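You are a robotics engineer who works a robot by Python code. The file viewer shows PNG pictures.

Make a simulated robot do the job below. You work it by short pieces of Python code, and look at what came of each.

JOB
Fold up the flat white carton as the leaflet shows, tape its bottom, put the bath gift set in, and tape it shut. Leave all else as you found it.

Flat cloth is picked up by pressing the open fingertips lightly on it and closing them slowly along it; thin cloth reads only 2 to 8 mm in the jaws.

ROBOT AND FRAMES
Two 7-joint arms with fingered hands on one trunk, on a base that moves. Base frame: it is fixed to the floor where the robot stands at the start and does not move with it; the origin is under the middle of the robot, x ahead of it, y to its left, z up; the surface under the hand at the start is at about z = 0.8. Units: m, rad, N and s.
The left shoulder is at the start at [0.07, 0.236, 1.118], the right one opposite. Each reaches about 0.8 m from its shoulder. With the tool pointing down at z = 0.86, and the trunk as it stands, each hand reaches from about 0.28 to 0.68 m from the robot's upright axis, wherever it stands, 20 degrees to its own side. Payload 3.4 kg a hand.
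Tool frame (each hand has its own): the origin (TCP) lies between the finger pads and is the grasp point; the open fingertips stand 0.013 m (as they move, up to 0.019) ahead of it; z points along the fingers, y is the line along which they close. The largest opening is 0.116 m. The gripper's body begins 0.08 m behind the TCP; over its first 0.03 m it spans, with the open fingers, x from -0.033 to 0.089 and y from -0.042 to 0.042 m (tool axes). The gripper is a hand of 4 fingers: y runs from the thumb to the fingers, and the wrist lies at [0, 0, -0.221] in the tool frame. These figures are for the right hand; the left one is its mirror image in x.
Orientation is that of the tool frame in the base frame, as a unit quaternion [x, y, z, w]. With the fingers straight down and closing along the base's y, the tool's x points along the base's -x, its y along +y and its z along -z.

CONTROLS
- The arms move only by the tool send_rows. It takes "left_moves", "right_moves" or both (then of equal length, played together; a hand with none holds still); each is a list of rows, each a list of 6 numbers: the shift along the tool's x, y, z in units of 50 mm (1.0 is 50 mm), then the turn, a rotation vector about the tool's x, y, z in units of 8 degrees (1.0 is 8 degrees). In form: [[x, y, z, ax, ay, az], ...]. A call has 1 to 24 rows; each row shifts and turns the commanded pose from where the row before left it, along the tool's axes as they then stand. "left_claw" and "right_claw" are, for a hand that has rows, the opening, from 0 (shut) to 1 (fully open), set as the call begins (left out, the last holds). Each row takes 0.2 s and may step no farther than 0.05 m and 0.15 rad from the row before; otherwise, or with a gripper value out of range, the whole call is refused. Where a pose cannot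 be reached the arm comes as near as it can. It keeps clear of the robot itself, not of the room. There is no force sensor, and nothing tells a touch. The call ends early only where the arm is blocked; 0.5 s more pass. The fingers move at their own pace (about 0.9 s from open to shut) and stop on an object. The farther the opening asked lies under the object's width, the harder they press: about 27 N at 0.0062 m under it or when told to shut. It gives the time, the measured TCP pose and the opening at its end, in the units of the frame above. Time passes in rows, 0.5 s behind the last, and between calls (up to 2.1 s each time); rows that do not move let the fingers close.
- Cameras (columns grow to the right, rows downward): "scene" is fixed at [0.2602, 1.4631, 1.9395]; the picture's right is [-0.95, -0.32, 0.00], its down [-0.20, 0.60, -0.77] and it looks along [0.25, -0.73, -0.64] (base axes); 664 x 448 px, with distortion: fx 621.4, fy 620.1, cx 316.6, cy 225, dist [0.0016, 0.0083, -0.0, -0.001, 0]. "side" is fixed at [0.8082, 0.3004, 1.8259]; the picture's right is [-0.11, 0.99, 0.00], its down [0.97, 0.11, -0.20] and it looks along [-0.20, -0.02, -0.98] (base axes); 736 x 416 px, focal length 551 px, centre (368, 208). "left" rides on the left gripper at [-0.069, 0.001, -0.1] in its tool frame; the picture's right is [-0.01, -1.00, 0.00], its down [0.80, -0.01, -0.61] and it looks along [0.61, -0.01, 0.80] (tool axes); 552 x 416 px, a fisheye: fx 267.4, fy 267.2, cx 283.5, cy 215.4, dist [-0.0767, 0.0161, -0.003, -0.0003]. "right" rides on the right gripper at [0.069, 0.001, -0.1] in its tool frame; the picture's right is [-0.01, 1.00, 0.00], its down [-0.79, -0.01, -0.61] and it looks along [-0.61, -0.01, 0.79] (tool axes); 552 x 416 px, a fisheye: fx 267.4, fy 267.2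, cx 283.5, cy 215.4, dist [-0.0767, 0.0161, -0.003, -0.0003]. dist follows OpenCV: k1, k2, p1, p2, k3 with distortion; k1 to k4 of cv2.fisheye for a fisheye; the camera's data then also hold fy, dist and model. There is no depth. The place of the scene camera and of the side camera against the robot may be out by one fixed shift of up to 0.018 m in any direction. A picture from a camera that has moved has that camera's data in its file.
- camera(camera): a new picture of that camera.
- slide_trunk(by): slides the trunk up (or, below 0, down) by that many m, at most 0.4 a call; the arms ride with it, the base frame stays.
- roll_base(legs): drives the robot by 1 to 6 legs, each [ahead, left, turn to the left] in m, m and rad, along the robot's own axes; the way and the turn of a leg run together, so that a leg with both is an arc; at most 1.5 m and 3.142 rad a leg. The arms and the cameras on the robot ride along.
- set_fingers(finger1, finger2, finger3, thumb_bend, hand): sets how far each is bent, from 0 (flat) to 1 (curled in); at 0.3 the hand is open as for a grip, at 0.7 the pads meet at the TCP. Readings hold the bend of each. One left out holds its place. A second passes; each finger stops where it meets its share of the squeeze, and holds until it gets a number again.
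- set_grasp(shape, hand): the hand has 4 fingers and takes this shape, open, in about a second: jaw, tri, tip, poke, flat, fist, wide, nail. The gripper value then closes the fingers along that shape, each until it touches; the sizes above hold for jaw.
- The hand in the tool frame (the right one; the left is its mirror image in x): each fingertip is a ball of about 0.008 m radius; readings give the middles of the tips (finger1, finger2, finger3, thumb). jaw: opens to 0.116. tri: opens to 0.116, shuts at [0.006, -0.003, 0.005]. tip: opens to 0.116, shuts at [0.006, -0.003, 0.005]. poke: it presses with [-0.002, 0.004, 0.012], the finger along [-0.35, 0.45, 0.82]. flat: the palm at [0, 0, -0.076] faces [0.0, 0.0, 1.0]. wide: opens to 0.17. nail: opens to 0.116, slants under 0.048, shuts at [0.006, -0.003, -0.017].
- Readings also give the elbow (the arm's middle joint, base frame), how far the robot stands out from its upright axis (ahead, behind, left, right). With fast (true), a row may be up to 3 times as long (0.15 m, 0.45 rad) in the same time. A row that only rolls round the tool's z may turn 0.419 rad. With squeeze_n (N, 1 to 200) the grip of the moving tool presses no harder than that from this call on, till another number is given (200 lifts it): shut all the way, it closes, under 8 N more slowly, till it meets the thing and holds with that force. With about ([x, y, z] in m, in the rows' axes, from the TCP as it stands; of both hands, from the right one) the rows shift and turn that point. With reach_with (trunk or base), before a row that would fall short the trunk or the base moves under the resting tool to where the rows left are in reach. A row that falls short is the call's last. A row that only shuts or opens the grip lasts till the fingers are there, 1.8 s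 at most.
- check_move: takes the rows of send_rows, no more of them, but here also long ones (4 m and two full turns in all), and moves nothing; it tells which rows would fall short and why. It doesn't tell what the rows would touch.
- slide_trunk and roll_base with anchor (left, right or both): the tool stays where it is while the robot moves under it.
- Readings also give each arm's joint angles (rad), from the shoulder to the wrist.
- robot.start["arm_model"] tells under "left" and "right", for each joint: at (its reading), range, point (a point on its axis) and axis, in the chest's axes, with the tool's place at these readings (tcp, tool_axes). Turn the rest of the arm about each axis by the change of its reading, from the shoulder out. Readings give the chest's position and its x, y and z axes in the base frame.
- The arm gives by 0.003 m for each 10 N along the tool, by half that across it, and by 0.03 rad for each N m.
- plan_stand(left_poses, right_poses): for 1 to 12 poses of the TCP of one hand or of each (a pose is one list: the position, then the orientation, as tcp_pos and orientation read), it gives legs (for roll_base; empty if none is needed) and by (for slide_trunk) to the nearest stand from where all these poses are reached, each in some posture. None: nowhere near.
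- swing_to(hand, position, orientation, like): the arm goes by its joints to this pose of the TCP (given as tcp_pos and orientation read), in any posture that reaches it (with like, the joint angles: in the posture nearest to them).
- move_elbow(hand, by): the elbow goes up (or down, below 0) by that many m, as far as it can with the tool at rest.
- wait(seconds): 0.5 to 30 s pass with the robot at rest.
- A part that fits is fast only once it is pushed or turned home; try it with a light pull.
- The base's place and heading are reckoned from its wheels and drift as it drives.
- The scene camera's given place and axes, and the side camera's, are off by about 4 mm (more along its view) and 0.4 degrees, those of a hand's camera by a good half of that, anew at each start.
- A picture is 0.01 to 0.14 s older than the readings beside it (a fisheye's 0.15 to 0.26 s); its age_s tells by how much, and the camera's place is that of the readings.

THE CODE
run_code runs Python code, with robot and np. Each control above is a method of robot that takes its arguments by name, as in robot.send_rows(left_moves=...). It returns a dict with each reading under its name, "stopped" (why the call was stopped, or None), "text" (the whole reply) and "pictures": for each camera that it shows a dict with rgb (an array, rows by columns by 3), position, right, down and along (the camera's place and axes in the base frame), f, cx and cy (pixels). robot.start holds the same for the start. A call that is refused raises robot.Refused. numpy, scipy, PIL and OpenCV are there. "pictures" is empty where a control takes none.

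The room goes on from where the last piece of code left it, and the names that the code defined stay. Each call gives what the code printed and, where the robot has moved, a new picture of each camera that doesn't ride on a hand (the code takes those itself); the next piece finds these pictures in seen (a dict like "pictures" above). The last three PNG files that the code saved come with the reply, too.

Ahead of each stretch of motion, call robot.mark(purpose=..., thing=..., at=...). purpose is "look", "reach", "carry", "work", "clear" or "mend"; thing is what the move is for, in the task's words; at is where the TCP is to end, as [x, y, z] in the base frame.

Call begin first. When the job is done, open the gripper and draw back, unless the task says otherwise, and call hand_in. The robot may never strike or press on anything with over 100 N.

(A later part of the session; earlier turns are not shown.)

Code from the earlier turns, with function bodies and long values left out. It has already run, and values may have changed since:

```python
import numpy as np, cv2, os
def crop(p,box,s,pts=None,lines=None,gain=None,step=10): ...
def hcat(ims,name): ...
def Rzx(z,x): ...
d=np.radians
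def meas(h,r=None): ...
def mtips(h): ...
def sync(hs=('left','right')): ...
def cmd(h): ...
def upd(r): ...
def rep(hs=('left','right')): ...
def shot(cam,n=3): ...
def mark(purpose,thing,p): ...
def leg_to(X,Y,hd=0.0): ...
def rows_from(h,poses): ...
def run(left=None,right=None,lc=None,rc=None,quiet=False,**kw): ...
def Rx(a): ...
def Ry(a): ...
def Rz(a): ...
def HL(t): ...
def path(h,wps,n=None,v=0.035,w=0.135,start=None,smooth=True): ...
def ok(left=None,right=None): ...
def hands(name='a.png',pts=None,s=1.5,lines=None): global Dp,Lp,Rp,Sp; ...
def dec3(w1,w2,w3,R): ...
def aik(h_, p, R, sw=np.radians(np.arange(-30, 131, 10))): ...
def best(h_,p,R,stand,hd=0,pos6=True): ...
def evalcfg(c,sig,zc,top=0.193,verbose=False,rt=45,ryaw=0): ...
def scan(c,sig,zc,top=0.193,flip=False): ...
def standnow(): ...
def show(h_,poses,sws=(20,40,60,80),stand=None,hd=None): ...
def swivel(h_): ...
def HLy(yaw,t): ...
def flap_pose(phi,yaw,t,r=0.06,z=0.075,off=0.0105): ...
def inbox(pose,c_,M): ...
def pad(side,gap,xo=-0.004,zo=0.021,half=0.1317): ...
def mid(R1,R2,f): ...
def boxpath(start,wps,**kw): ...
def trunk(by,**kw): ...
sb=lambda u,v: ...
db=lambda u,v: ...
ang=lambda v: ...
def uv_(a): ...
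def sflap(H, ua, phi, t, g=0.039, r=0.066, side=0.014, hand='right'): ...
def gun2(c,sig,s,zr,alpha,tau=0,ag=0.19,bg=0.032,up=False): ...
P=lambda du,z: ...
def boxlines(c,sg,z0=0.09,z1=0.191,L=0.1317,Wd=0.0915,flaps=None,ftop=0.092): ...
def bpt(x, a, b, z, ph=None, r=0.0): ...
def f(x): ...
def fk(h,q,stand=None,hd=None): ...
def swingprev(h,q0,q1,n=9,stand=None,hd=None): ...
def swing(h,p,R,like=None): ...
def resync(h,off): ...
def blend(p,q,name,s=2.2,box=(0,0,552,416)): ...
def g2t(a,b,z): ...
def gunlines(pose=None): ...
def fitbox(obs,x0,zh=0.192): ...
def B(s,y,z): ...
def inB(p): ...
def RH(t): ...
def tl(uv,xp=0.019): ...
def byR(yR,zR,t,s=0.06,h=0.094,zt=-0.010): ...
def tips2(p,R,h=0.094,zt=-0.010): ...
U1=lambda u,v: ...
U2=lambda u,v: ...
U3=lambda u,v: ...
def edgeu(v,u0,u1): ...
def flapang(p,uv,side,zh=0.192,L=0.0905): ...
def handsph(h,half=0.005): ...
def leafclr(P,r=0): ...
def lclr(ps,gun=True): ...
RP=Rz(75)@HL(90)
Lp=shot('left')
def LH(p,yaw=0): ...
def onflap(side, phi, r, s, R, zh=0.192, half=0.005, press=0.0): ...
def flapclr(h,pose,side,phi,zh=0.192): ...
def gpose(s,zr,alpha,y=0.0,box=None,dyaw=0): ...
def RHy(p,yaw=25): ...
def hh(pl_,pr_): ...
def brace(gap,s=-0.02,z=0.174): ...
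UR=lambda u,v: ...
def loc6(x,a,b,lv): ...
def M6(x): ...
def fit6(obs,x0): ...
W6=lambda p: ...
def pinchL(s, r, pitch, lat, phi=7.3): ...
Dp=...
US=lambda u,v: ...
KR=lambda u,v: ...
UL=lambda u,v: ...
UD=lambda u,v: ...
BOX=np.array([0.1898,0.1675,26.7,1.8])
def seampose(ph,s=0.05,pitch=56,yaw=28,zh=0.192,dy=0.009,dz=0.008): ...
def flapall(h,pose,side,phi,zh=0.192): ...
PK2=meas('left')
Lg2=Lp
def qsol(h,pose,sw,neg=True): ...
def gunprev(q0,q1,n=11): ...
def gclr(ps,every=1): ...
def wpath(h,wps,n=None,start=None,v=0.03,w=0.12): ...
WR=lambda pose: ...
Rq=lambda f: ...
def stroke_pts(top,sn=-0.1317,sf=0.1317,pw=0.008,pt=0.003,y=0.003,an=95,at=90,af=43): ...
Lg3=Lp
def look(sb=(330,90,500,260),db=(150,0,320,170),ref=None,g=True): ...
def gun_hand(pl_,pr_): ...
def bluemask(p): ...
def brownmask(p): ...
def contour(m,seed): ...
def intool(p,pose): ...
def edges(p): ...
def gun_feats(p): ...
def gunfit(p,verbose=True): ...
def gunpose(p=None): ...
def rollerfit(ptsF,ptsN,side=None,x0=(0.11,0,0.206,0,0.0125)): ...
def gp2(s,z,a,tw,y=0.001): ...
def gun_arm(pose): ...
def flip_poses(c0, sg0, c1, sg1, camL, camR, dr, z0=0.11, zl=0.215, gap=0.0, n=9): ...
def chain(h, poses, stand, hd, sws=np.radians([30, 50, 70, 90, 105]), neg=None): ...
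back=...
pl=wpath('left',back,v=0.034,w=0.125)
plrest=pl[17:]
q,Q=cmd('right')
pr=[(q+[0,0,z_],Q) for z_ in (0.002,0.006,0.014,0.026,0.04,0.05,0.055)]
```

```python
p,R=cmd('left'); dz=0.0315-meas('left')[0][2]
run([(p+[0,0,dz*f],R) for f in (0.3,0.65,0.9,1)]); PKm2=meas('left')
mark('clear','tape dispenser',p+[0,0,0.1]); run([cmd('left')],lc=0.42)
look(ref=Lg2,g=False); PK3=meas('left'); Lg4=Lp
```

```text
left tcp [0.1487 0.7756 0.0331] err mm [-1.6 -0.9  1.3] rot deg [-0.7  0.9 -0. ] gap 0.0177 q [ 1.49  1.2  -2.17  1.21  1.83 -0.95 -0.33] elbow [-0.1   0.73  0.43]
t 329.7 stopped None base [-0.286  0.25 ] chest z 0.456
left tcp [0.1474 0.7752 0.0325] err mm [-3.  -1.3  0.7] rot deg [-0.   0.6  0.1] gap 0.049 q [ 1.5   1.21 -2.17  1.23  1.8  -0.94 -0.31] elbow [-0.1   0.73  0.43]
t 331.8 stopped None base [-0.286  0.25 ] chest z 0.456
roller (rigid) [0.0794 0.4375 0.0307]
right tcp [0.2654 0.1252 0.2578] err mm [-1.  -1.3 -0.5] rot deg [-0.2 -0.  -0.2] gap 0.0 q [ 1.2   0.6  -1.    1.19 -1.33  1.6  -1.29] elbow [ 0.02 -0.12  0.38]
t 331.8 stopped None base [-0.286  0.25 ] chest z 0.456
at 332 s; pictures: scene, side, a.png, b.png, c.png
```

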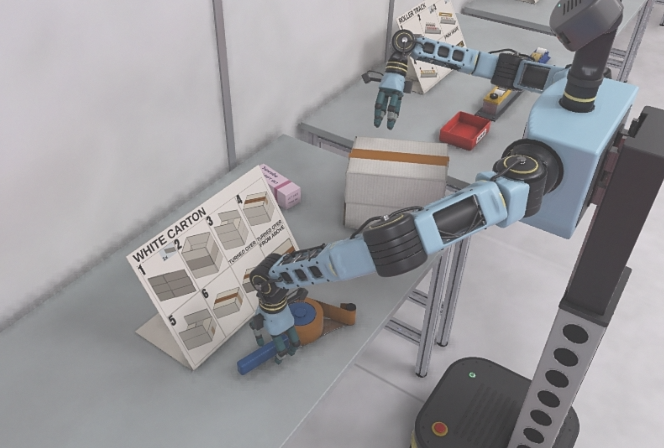

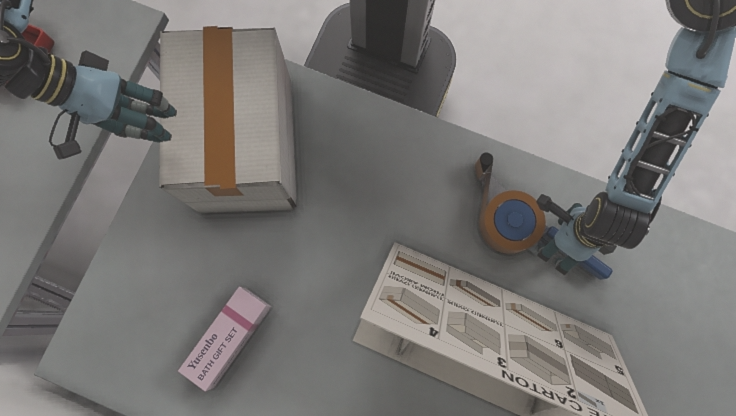

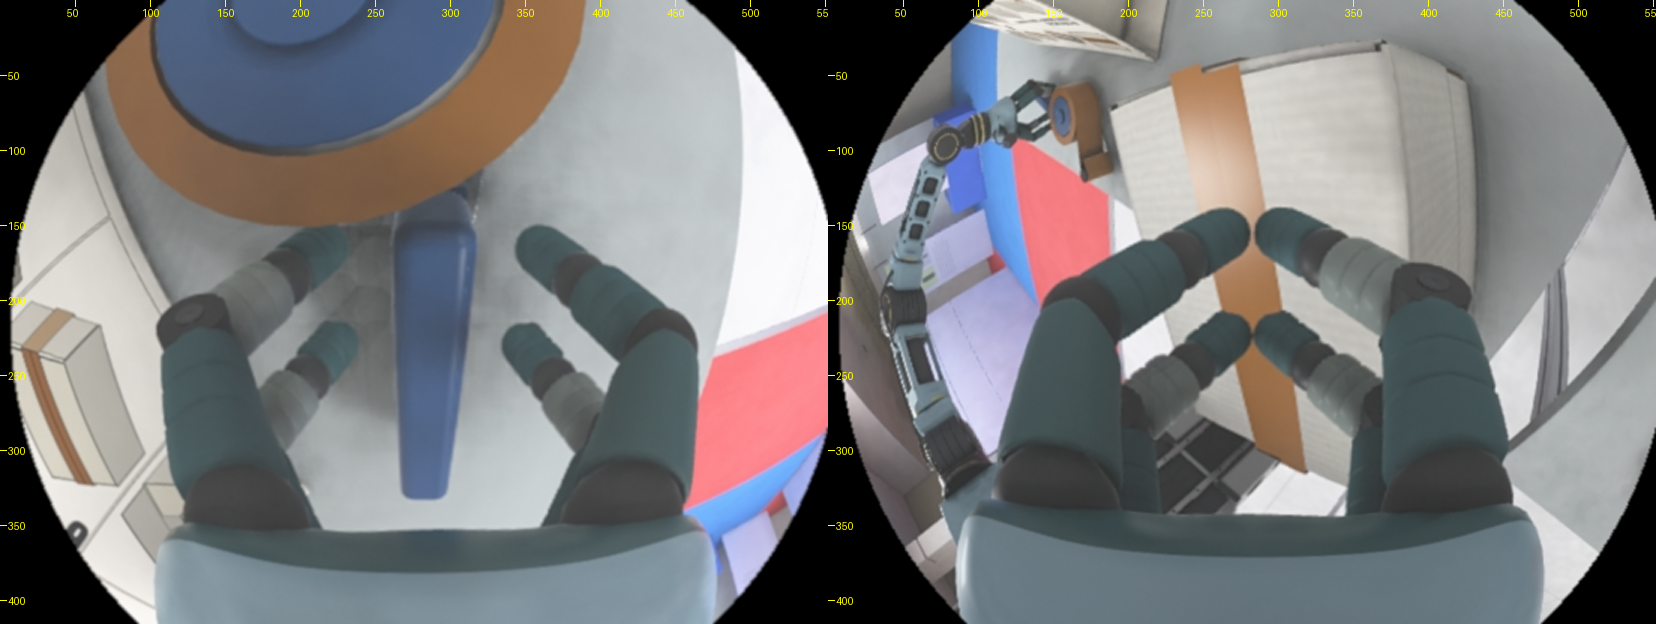

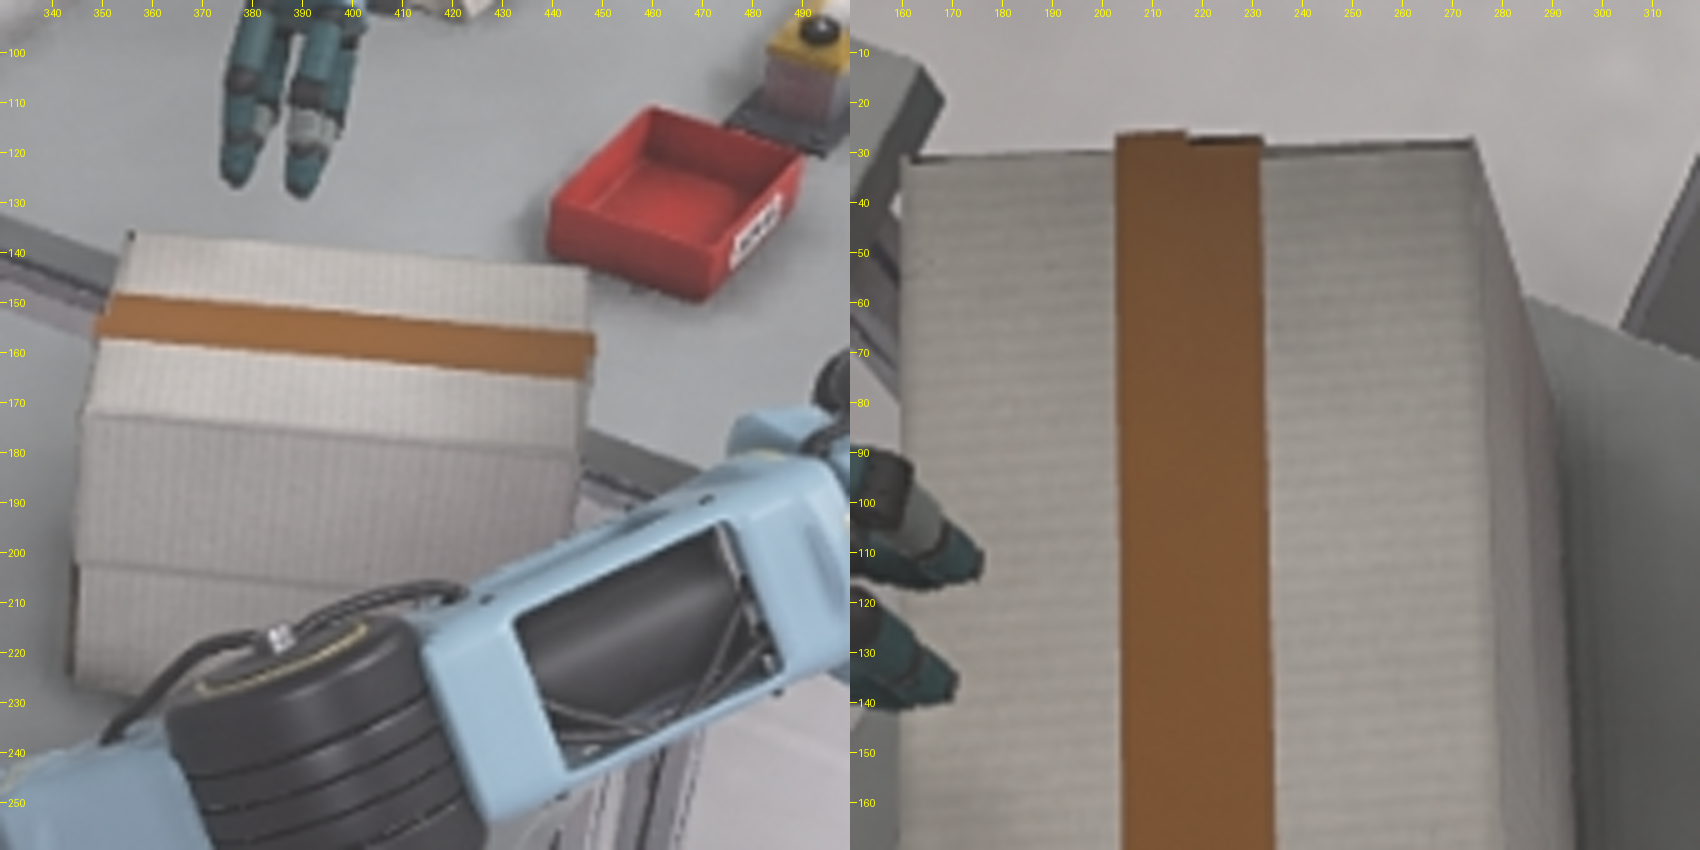

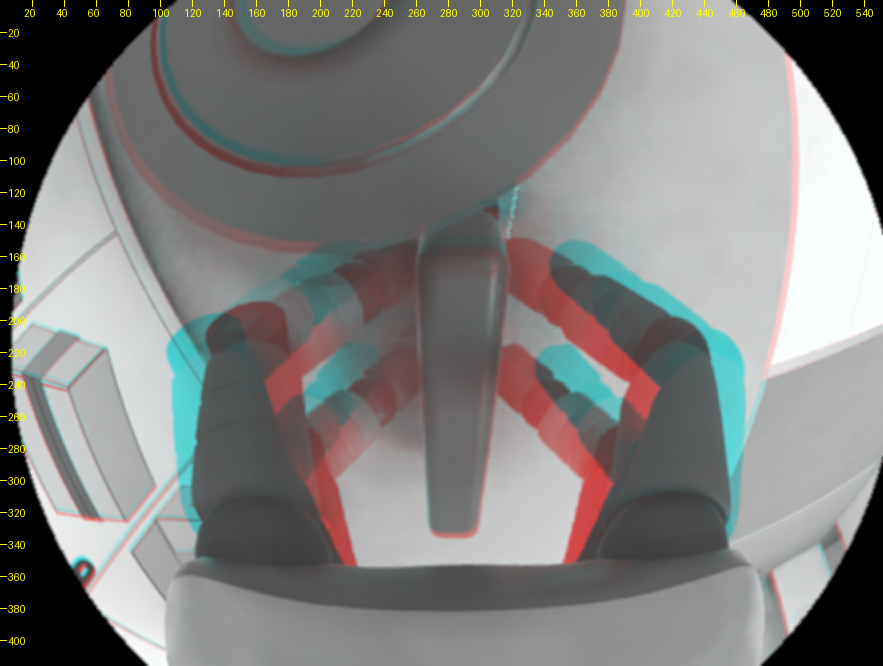

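```python
Dz=shot('side',n=6)
crop(Dz,(150,10,310,220),4.5,gain=True,lines=boxlines(BOX[:2]-[0.005,0.003],BOX[2],z1=0.1925)).save('a.png')
SF=(np.array([-0.295,0.06,0.30]),16)
def tonow(pose,S):
    st_,hd=standnow(); M=Rz(hd-S[1]); return st_+M@(pose[0]-S[0]),M@pose[1]
pre=flip_poses(BOX[:2],26.7,(0.19,0.175),30,-1,1,1,gap=0.05)[0]
for dr in (1,-1):
    fp=flip_poses(BOX[:2],26.7,(0.19,0.175),30,-1,1,dr)
    for h_,k,ng in (('left',0,True),('right',1,False)):
        m,pth=chain(h_,[f[k] for f in fp],SF[0],SF[1],neg=ng); print(dr,h_,round(m,2),None if pth is None else [(round(s[0]),np.round(s[1][4:],1).tolist()) for s in pth[::2]])
PL,PR=tonow(pre[0],SF),tonow(pre[1],SF); print(PL[0],PR[0])
p,R=cmd('left')
wl=[(p+[0,0,0.07],R),(np.array([0.15,0.66,0.19]),Rz(55)@HL(68)),(np.array([0.17,0.47,0.255]),Rz(25)@HL(25)),PL]
pl=path('left',wl); pr=path('right',[(PR[0]*0.5+cmd('right')[0]*0.5+[0,0,0.012],RHy(25,14)),PR],n=14); print(len(pl),ok(pl,pr),lclr(pl,False).min(1))
for dr in (1,-1):
    fp=flip_poses(BOX[:2],26.7,(0.19,0.175),30,-1,1,dr)
    L_=[pl[i] for i in (3,7,11,15,19,-1)]+[tonow(f[0],SF) for f in fp]; R_=[pr[i] for i in (1,3,6,8,11,-1)]+[tonow(f[1],SF) for f in fp]
    print(dr,robot.check_move(left_moves=rows_from('left',L_),right_moves=rows_from('right',R_))['text'][:600])
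```

```text
1 left 0.54 [(30, [1.9, -1.2, -1.3]), (30, [1.9, -1.1, -0.6]), (30, [1.9, -1.1, 0.2]), (30, [1.9, -1.1, 1.0]), (30, [1.9, -1.1, 1.8]), (30, [1.9, -1.1, 1.8])]
1 right 0.35 [(105, [0.1, 1.5, -2.0]), (70, [-0.4, 1.5, -1.1]), (70, [-0.4, 1.5, -0.4]), (70, [-0.4, 1.5, 0.4]), (70, [-0.4, 1.5, 1.2]), (105, [0.1, 1.7, 1.1])]
-1 left -0.5 None
-1 right -0.5 None
[0.1874 0.3732 0.2655] [0.2449 0.0706 0.2655]
20 True [0.072 0.027]
1 every row is in reach
left fingertips at the last pose, as now bent (base frame): [[0.569, 0.182, 1.007], [0.531, 0.183, 1.007], [0.532, 0.183, 1.072], [0.569, 0.182, 1.072]]
right fingertips at the last pose, as now bent (base frame): [[0.522, -0.013, 1.046], [0.56, -0.015, 1.046], [0.56, -0.015, 1.03], [0.522, -0.013, 1.03]]
-1 left hand would fall short: row 14, 15, 16, 17 (row 14: joint 7 at its end (1 is at the shoulder); short by 0.002 m and 0.227 rad; another posture of the arm reaches the last pose; with reach_with the robot looks for a place from which the rows are in reach)
right hand would fall short: row 13, 14, 15, 16, 17 (row 13: joint 6, 7 at its end (1 is at the shoulder); short by 0.001 m and 0.105 rad; another posture of the arm reaches the last pose; with reach_with the robot looks for a place from which the rows are in reach)
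left fingertips at the last pose, as now bent (base frame): [[0.569, 0.182
at 332 s; pictures: scene, side, a.png
```

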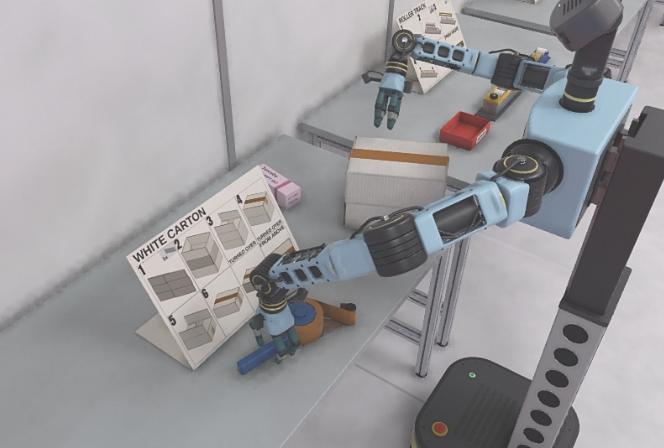

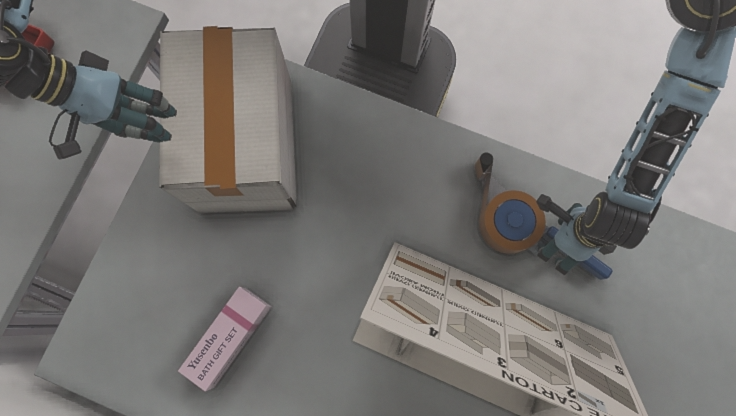

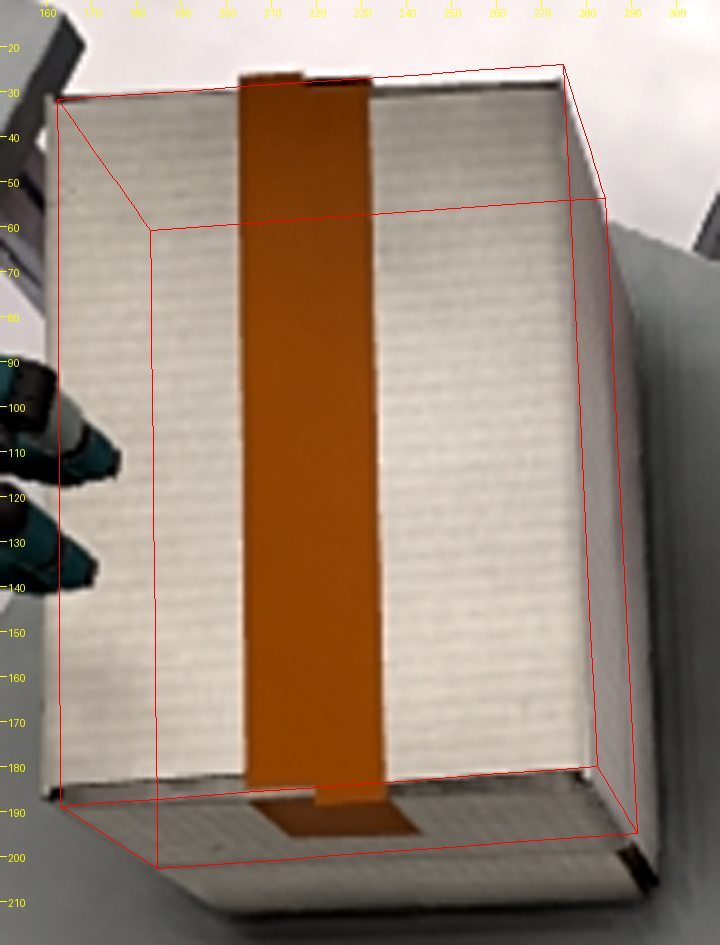

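```python
BOX[:2]=B(0.0,-0.0025,0)[:2]
pre=flip_poses(BOX[:2],26.7,(0.19,0.175),30,-1,1,1,gap=0.05)[0]; PL,PR=tonow(pre[0],SF),tonow(pre[1],SF)
p,R=cmd('left')
wl=[(p+[0,0,0.07],R),(np.array([0.15,0.66,0.19]),Rz(55)@HL(68)),(np.array([0.17,0.47,0.255]),Rz(25)@HL(25)),PL]
pl=path('left',wl); pr=path('right',[(PR[0]*0.5+cmd('right')[0]*0.5+[0,0,0.012],RHy(25,14)),PR],n=14)
if ok(pl,pr):
    run(pl[:4],quiet=True); mark('reach','white carton',pre[0][0]); run(pl[4:],pr,lc=0)
    lg=leg_to(SF[0][0],SF[0][1],d(16)); print(lg)
```

```text
left tcp [0.1881 0.371  0.2648] err mm [ 0.2  0.2 -0.7] rot deg [0.1 0.5 0.2] gap 0.0 q [ 0.55  1.08 -0.9   1.74  2.84 -0.86 -1.82] elbow [-0.12  0.72  0.34]
right tcp [0.2445 0.0682 0.2639] err mm [-0.9  0.1 -1.6] rot deg [-0.1 -0.1 -0.2] gap 0.0 q [ 0.86  0.59 -0.66  0.8  -0.74  1.77 -1.68] elbow [-0.02 -0.12  0.32]
t 338.1 stopped None base [-0.286  0.25 ] chest z 0.455
[-0.035982162009209576, -0.1873496650619831, 0.27815795989656605]
at 338 s; pictures: scene, side
```

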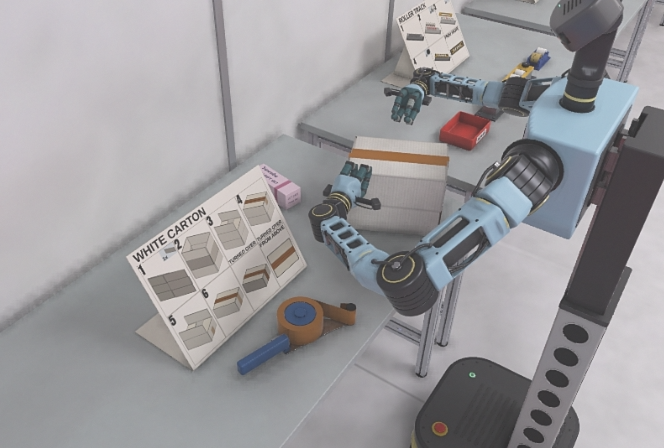

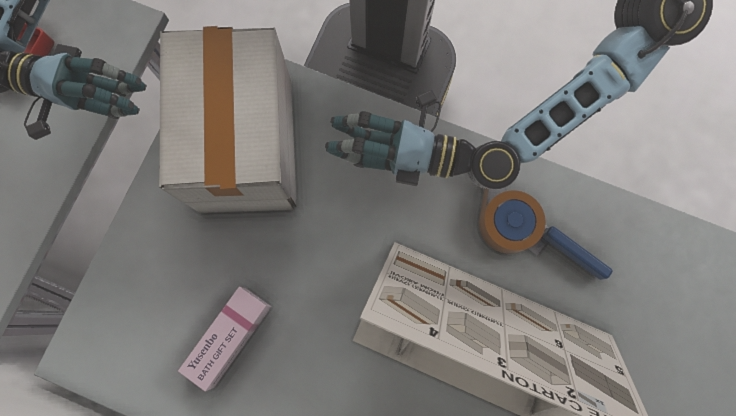

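```python
r=upd(robot.roll_base(legs=[lg])); sync(); rep(); print(standnow())
hands('a.png',lines=boxlines(BOX[:2],BOX[2],z1=0.1925,Wd=0.093))
print([np.round(inB(meas(h_)[0]),3) for h_ in ('left','right')])
```

```text
left tcp [0.1268 0.3086 0.2652] err mm [0. 0. 0.] rot deg [0. 0. 0.] gap 0.0 q [ 0.55  1.08 -0.9   1.74  2.84 -0.86 -1.82] elbow [-0.27  0.55  0.34]
right tcp [0.2651 0.0337 0.2656] err mm [0. 0. 0.] rot deg [0. 0. 0.] gap 0.0 q [ 0.86  0.59 -0.66  0.8  -0.74  1.77 -1.68] elbow [ 0.07 -0.22  0.32]
t 340.5 stopped None base [-0.294  0.06 ] chest z 0.455
(array([-0.2886,  0.0629,  0.4547]), np.float64(16.277428462159854))
[array([0.007, 0.157, 0.265]), array([ 0.007, -0.151,  0.266])]
at 340 s; pictures: scene, side, a.png
```

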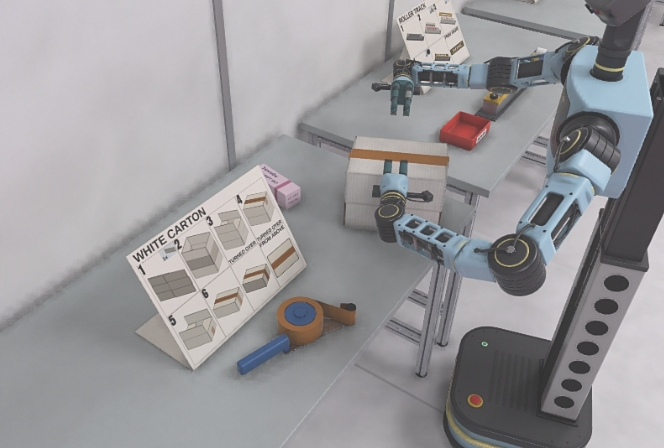

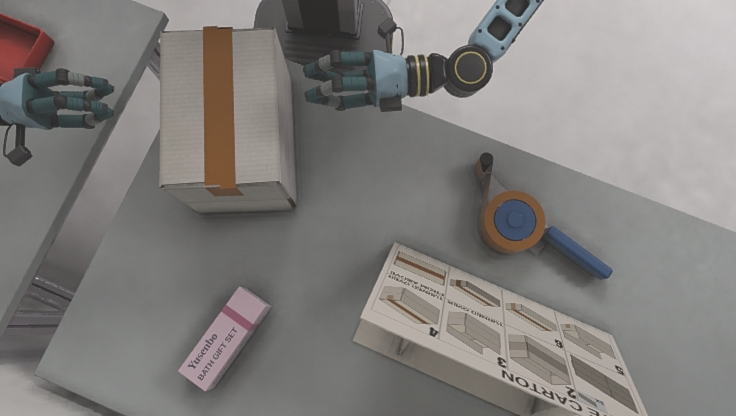

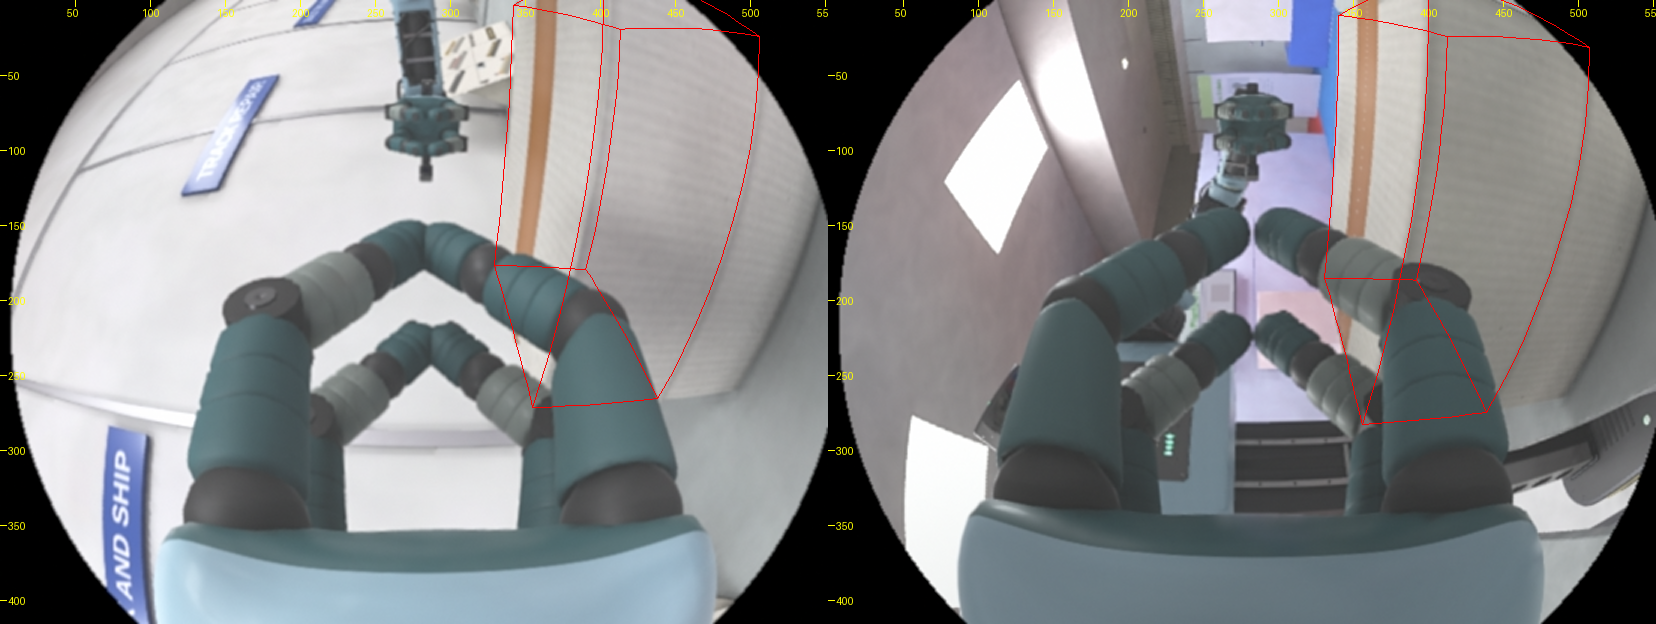

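```python
trunk(-0.153)
hands('a.png',lines=boxlines(BOX[:2],BOX[2],z1=0.1925,Wd=0.093))
print([np.round(inB(meas(h_)[0]),4) for h_ in ('left','right')]); print([np.round([inB(t) for t in mtips(h_)],4) for h_ in ('left','right')])
hcat([crop(Dp,(90,20,370,220),5,gain=True,pts=np.r_[mtips('left'),mtips('right')]-[0.005,0.003,0],lines=boxlines(BOX[:2]-[0.005,0.003],BOX[2],z1=0.1925,Wd=0.093))],'b.png')
```

```text
left tcp [0.1266 0.3081 0.1136] err mm [0. 0. 0.] rot deg [0. 0. 0.] gap 0.0 q [ 0.55  1.08 -0.9   1.74  2.84 -0.86 -1.82] elbow [-0.27  0.55  0.18]
right tcp [0.2658 0.034  0.1122] err mm [0. 0. 0.] rot deg [0. 0. 0.] gap 0.0 q [ 0.86  0.59 -0.65  0.79 -0.74  1.78 -1.68] elbow [ 0.07 -0.23  0.16]
t 342.8 stopped None base [-0.294  0.06 ] chest z 0.303
[array([0.0067, 0.1565, 0.1136]), array([ 0.0079, -0.1509,  0.1122])]
[array([[-0.0122,  0.1523,  0.1196],
       [ 0.0254,  0.1523,  0.1179],
       [ 0.0251,  0.1527,  0.1075],
       [-0.0114,  0.153 ,  0.1104]]), array([[ 0.0269, -0.1454,  0.1046],
       [-0.0104, -0.1461,  0.1037],
       [-0.0113, -0.1452,  0.1195],
       [ 0.0269, -0.1458,  0.1198]])]
at 343 s; pictures: scene, side, a.png, b.png
```

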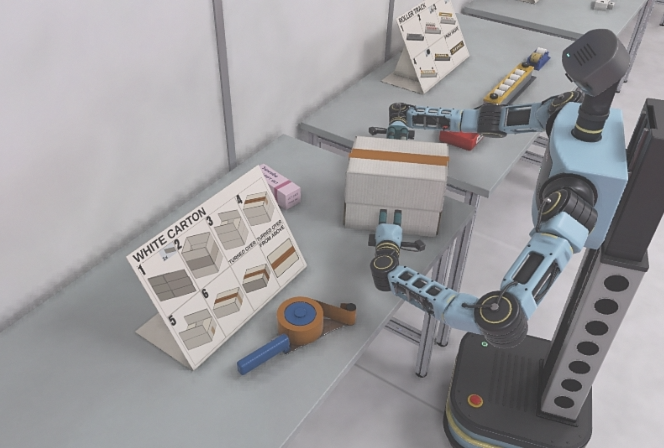

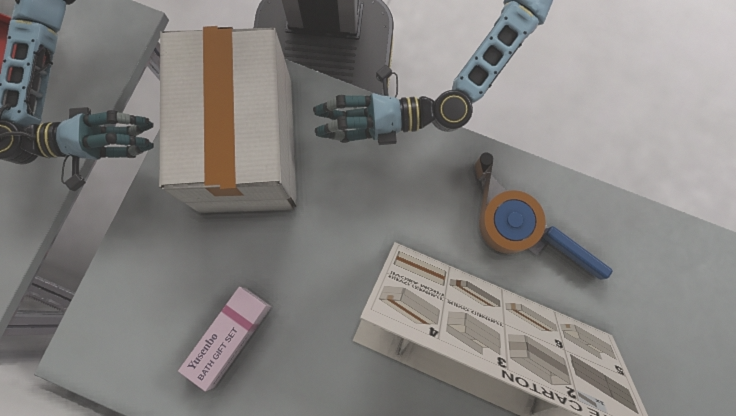

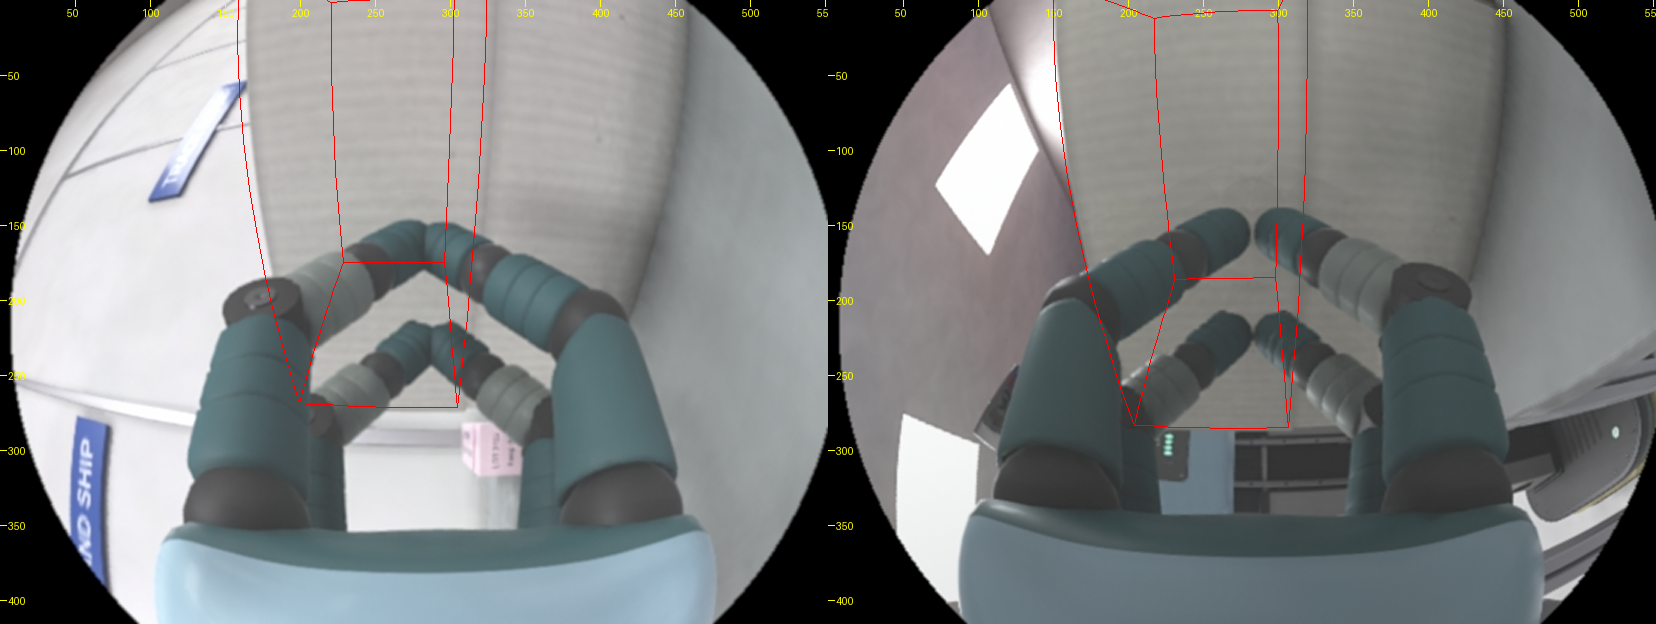

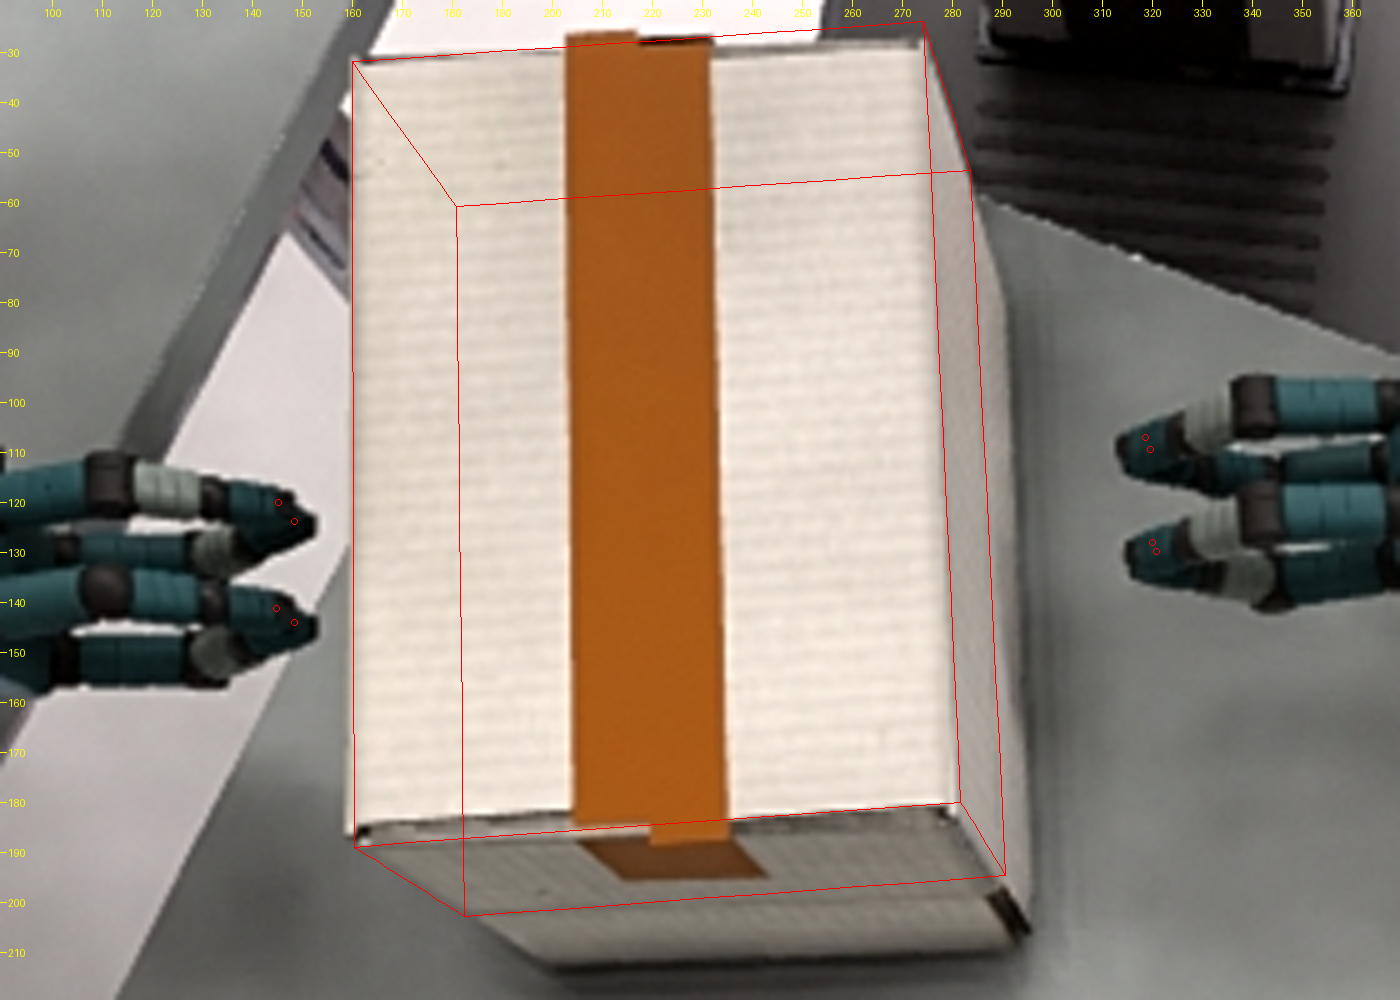

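```python
RL0=Rzx([0,-1,0],[1,0,0]); RR0=Rzx([0,1,0],[1,0,0])
def two(c,sg,z,th,yl=0.1005,yr=-0.102):
    M=Rz(sg)@Ry(th); C=np.array([c[0],c[1],z]); return (C+M@[0,yl,0],M@RL0),(C+M@[0,yr,0],M@RR0)
cg=B(-0.001,0.001,0)[:2]; ZG=0.113; C1=np.array([0.187,0.178]); SG1=33.0
ks=[two(cg,26.7,ZG,0,0.1005+g,-0.102-g) for g in (0.042,0.027,0.014,0.006,0.002,0)]
def depth(th): return max(-(Ry(th)@np.array([a,0,b]))[2] for a in (-0.133,0.133) for b in (-ZG,0.1935-ZG))
fl=[two(cg,26.7,ZG+0.005,0),two(cg,26.7,ZG+0.018,1.5)]
ths=np.r_[5,11,np.linspace(18.5,164,19),171,176.5,179.3,180]
for th in ths:
    f=th/180; z=min(0.20,depth(th)+0.03) if th<45 else (0.20 if th<100 else max(depth(th)+0.025 if th>125 else 0,np.interp(th,[100,125],[0.20,depth(125)+0.025]) if th<=125 else 0))
    fl.append(two(cg*(1-f)+C1*f,26.7+(SG1-26.7)*f,z,th))
print([round(a[0][2],3) for a,b in fl]); end=two(C1,SG1,0.1935-ZG,180)
print(ok([a for a,b in ks+fl]+[end[0]],[b for a,b in ks+fl]+[end[1]]))
mark('reach','white carton',ks[-1][0][0]); run([a for a,b in ks],[b for a,b in ks])
print([np.round([inB(t) for t in mtips(h_)],4) for h_ in ('left','right')]); hands('a.png')
```

```text
[np.float64(0.118), np.float64(0.131), np.float64(0.154), np.float64(0.166), np.float64(0.179), np.float64(0.191), np.float64(0.199), np.float64(0.2), np.float64(0.2), np.float64(0.2), np.float64(0.2), np.float64(0.2), np.float64(0.2), np.float64(0.2), np.float64(0.2), np.float64(0.194), np.float64(0.188), np.float64(0.181), np.float64(0.178), np.float64(0.172), np.float64(0.164), np.float64(0.153), np.float64(0.139), np.float64(0.125), np.float64(0.113), np.float64(0.107), np.float64(0.106)]
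True
left tcp [0.1421 0.2607 0.1114] err mm [-2.3  5.2 -1.6] rot deg [ 0.2  0.1 -0.1] gap 0.0 q [ 0.42  0.87 -0.7   1.76  2.52 -0.81 -1.61] elbow [-0.26  0.52  0.14]
right tcp [0.2374 0.0686 0.1121] err mm [ 2.  -6.  -0.9] rot deg [ 0.   0.1 -0.2] gap 0.0004 q [ 0.74  0.62 -0.64  1.06 -0.73  1.61 -1.62] elbow [ 0.05 -0.24  0.15]
t 344.4 stopped None base [-0.294  0.06 ] chest z 0.303
[array([[-0.0188,  0.1035,  0.117 ],
       [ 0.0178,  0.1031,  0.1148],
       [ 0.0177,  0.1033,  0.1055],
       [-0.0188,  0.1039,  0.1081]]), array([[ 0.0171, -0.1018,  0.1045],
       [-0.0205, -0.1035,  0.1038],
       [-0.0204, -0.1029,  0.1201],
       [ 0.0171, -0.1022,  0.1197]])]
at 344 s; pictures: scene, side, a.png
```

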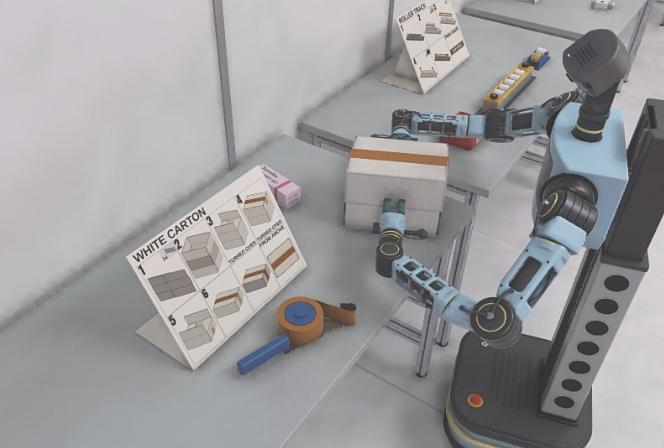

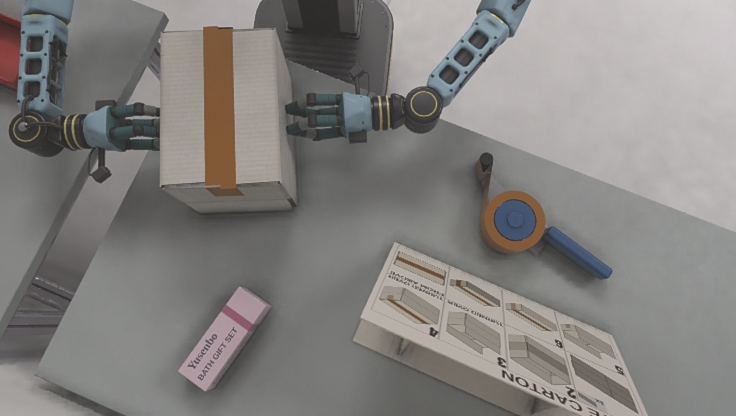

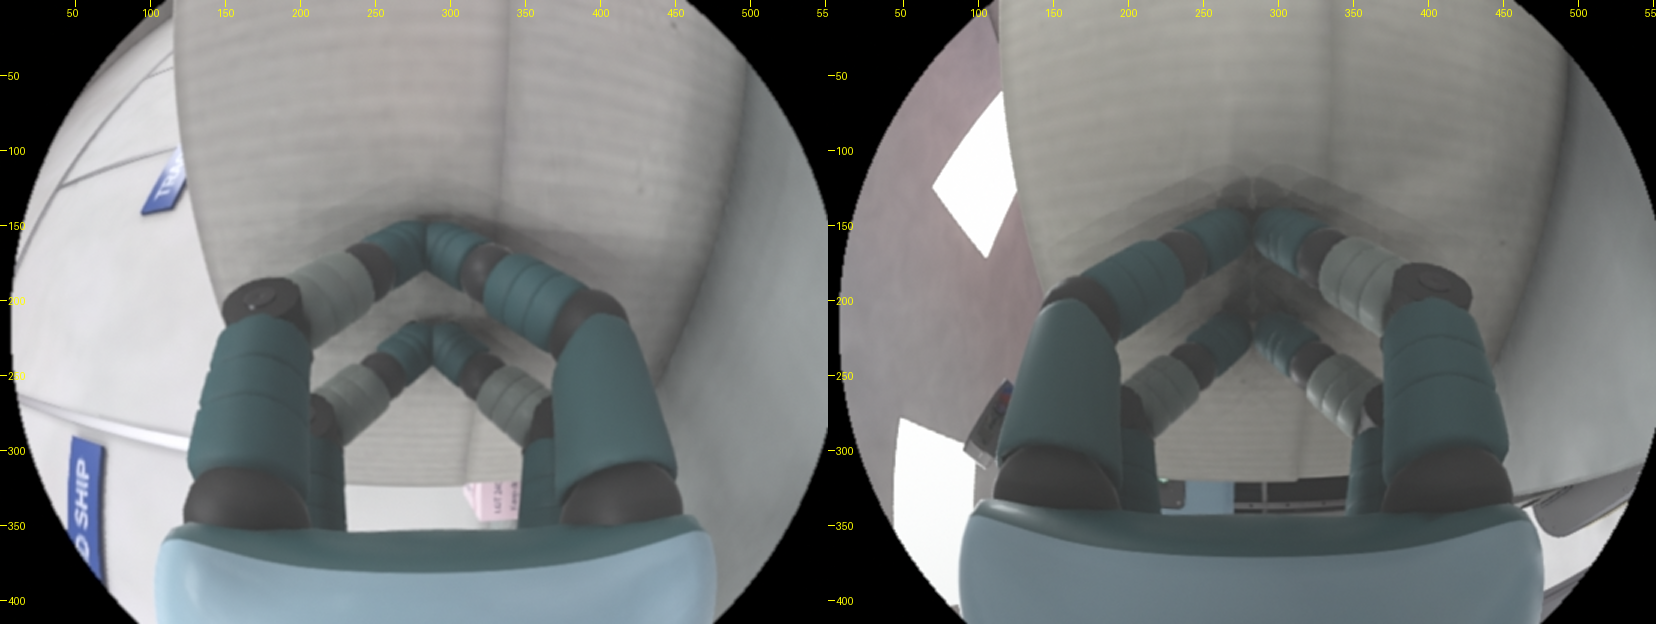

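```python
mark('carry','white carton',end[0][0]); k=13
run([a for a,b in fl[:k]],[b for a,b in fl[:k]]); hands('a.png')
print(ok([a for a,b in fl[k:]]+[end[0]],[b for a,b in fl[k:]]+[end[1]]))
```

```text
left tcp [0.1377 0.2635 0.197 ] err mm [-1.   4.7 -3. ] rot deg [0.2 0.2 0.1] gap 0.0 q [ 0.52  1.03 -0.67  1.98  2.53 -0.66  0.07] elbow [-0.26  0.55  0.18]
right tcp [0.2413 0.0764 0.1983] err mm [ 2.5 -6.3 -1.7] rot deg [-0.  -0.3 -0.3] gap 0.0004 q [ 0.98  0.73 -0.86  1.15 -0.51  1.55 -0.06] elbow [ 0.07 -0.25  0.2 ]
t 347.5 stopped None base [-0.294  0.06 ] chest z 0.302
True
at 348 s; pictures: scene, side, a.png
```

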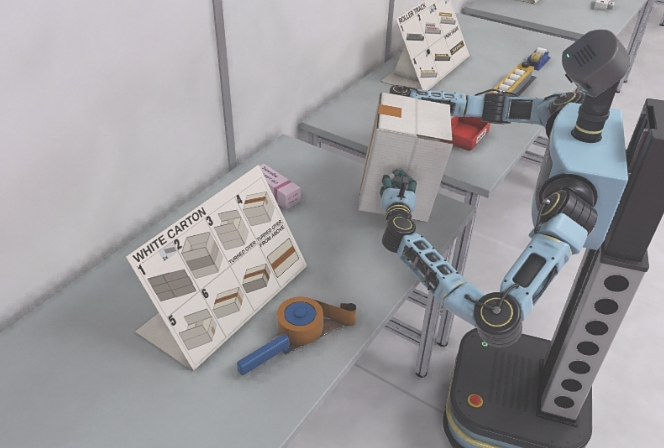

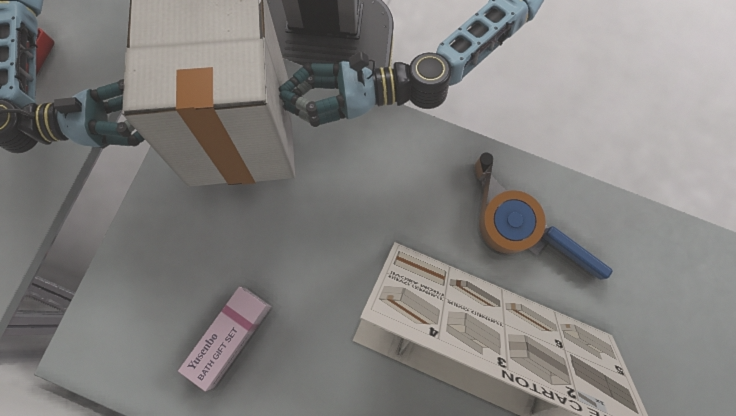

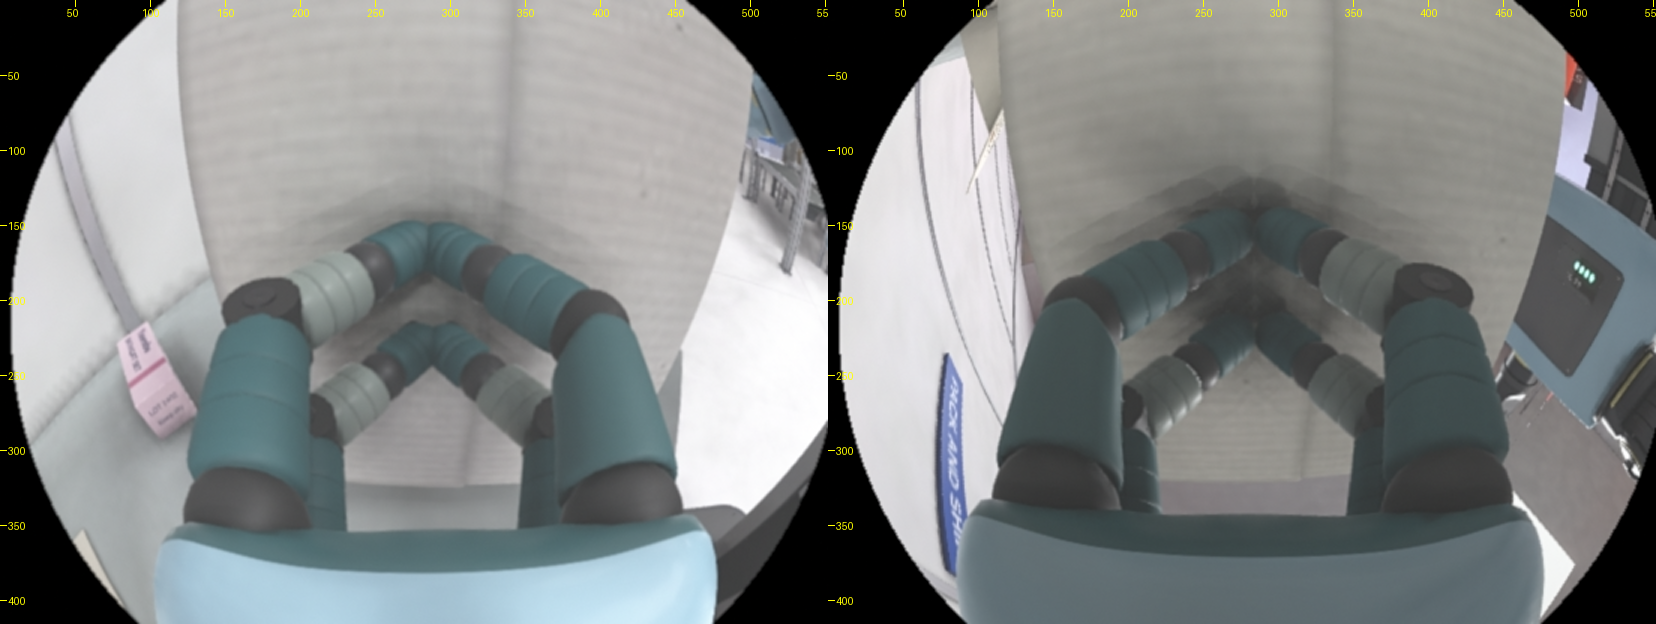

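```python
rest=fl[k:]+[two(C1,SG1,z_,180) for z_ in (0.097,0.089,0.0845,0.083)]
run([a for a,b in rest],[b for a,b in rest])
BOX[:]=[C1[0],C1[1],SG1,0]; ZH_=0.1035
hands('a.png',lines=boxlines(BOX[:2],BOX[2],z0=0.0,z1=ZH_,Wd=0.093))
crop(Dp,(100,0,380,240),4.5,gain=True,lines=boxlines(BOX[:2]-[0.005,0.003],BOX[2],z0=0,z1=ZH_,Wd=0.093,flaps=(0,0))).save('b.png')
```

```text
left tcp [0.1301 0.2667 0.0815] err mm [-2.2  4.4 -1.5] rot deg [ 0.1 -0.5 -0.4] gap 0.0 q [ 0.21  0.86 -0.57  1.82  2.47 -0.73  1.46] elbow [-0.29  0.52  0.12]
right tcp [0.2465 0.0854 0.0817] err mm [ 4.  -7.  -1.3] rot deg [ 0.2 -0.2 -0.6] gap 0.0 q [ 1.05  0.51 -1.23  0.64 -0.39  1.73  1.24] elbow [ 0.09 -0.19  0.19]
t 351.8 stopped None base [-0.294  0.06 ] chest z 0.302
at 352 s; pictures: scene, side, a.png, b.png
```

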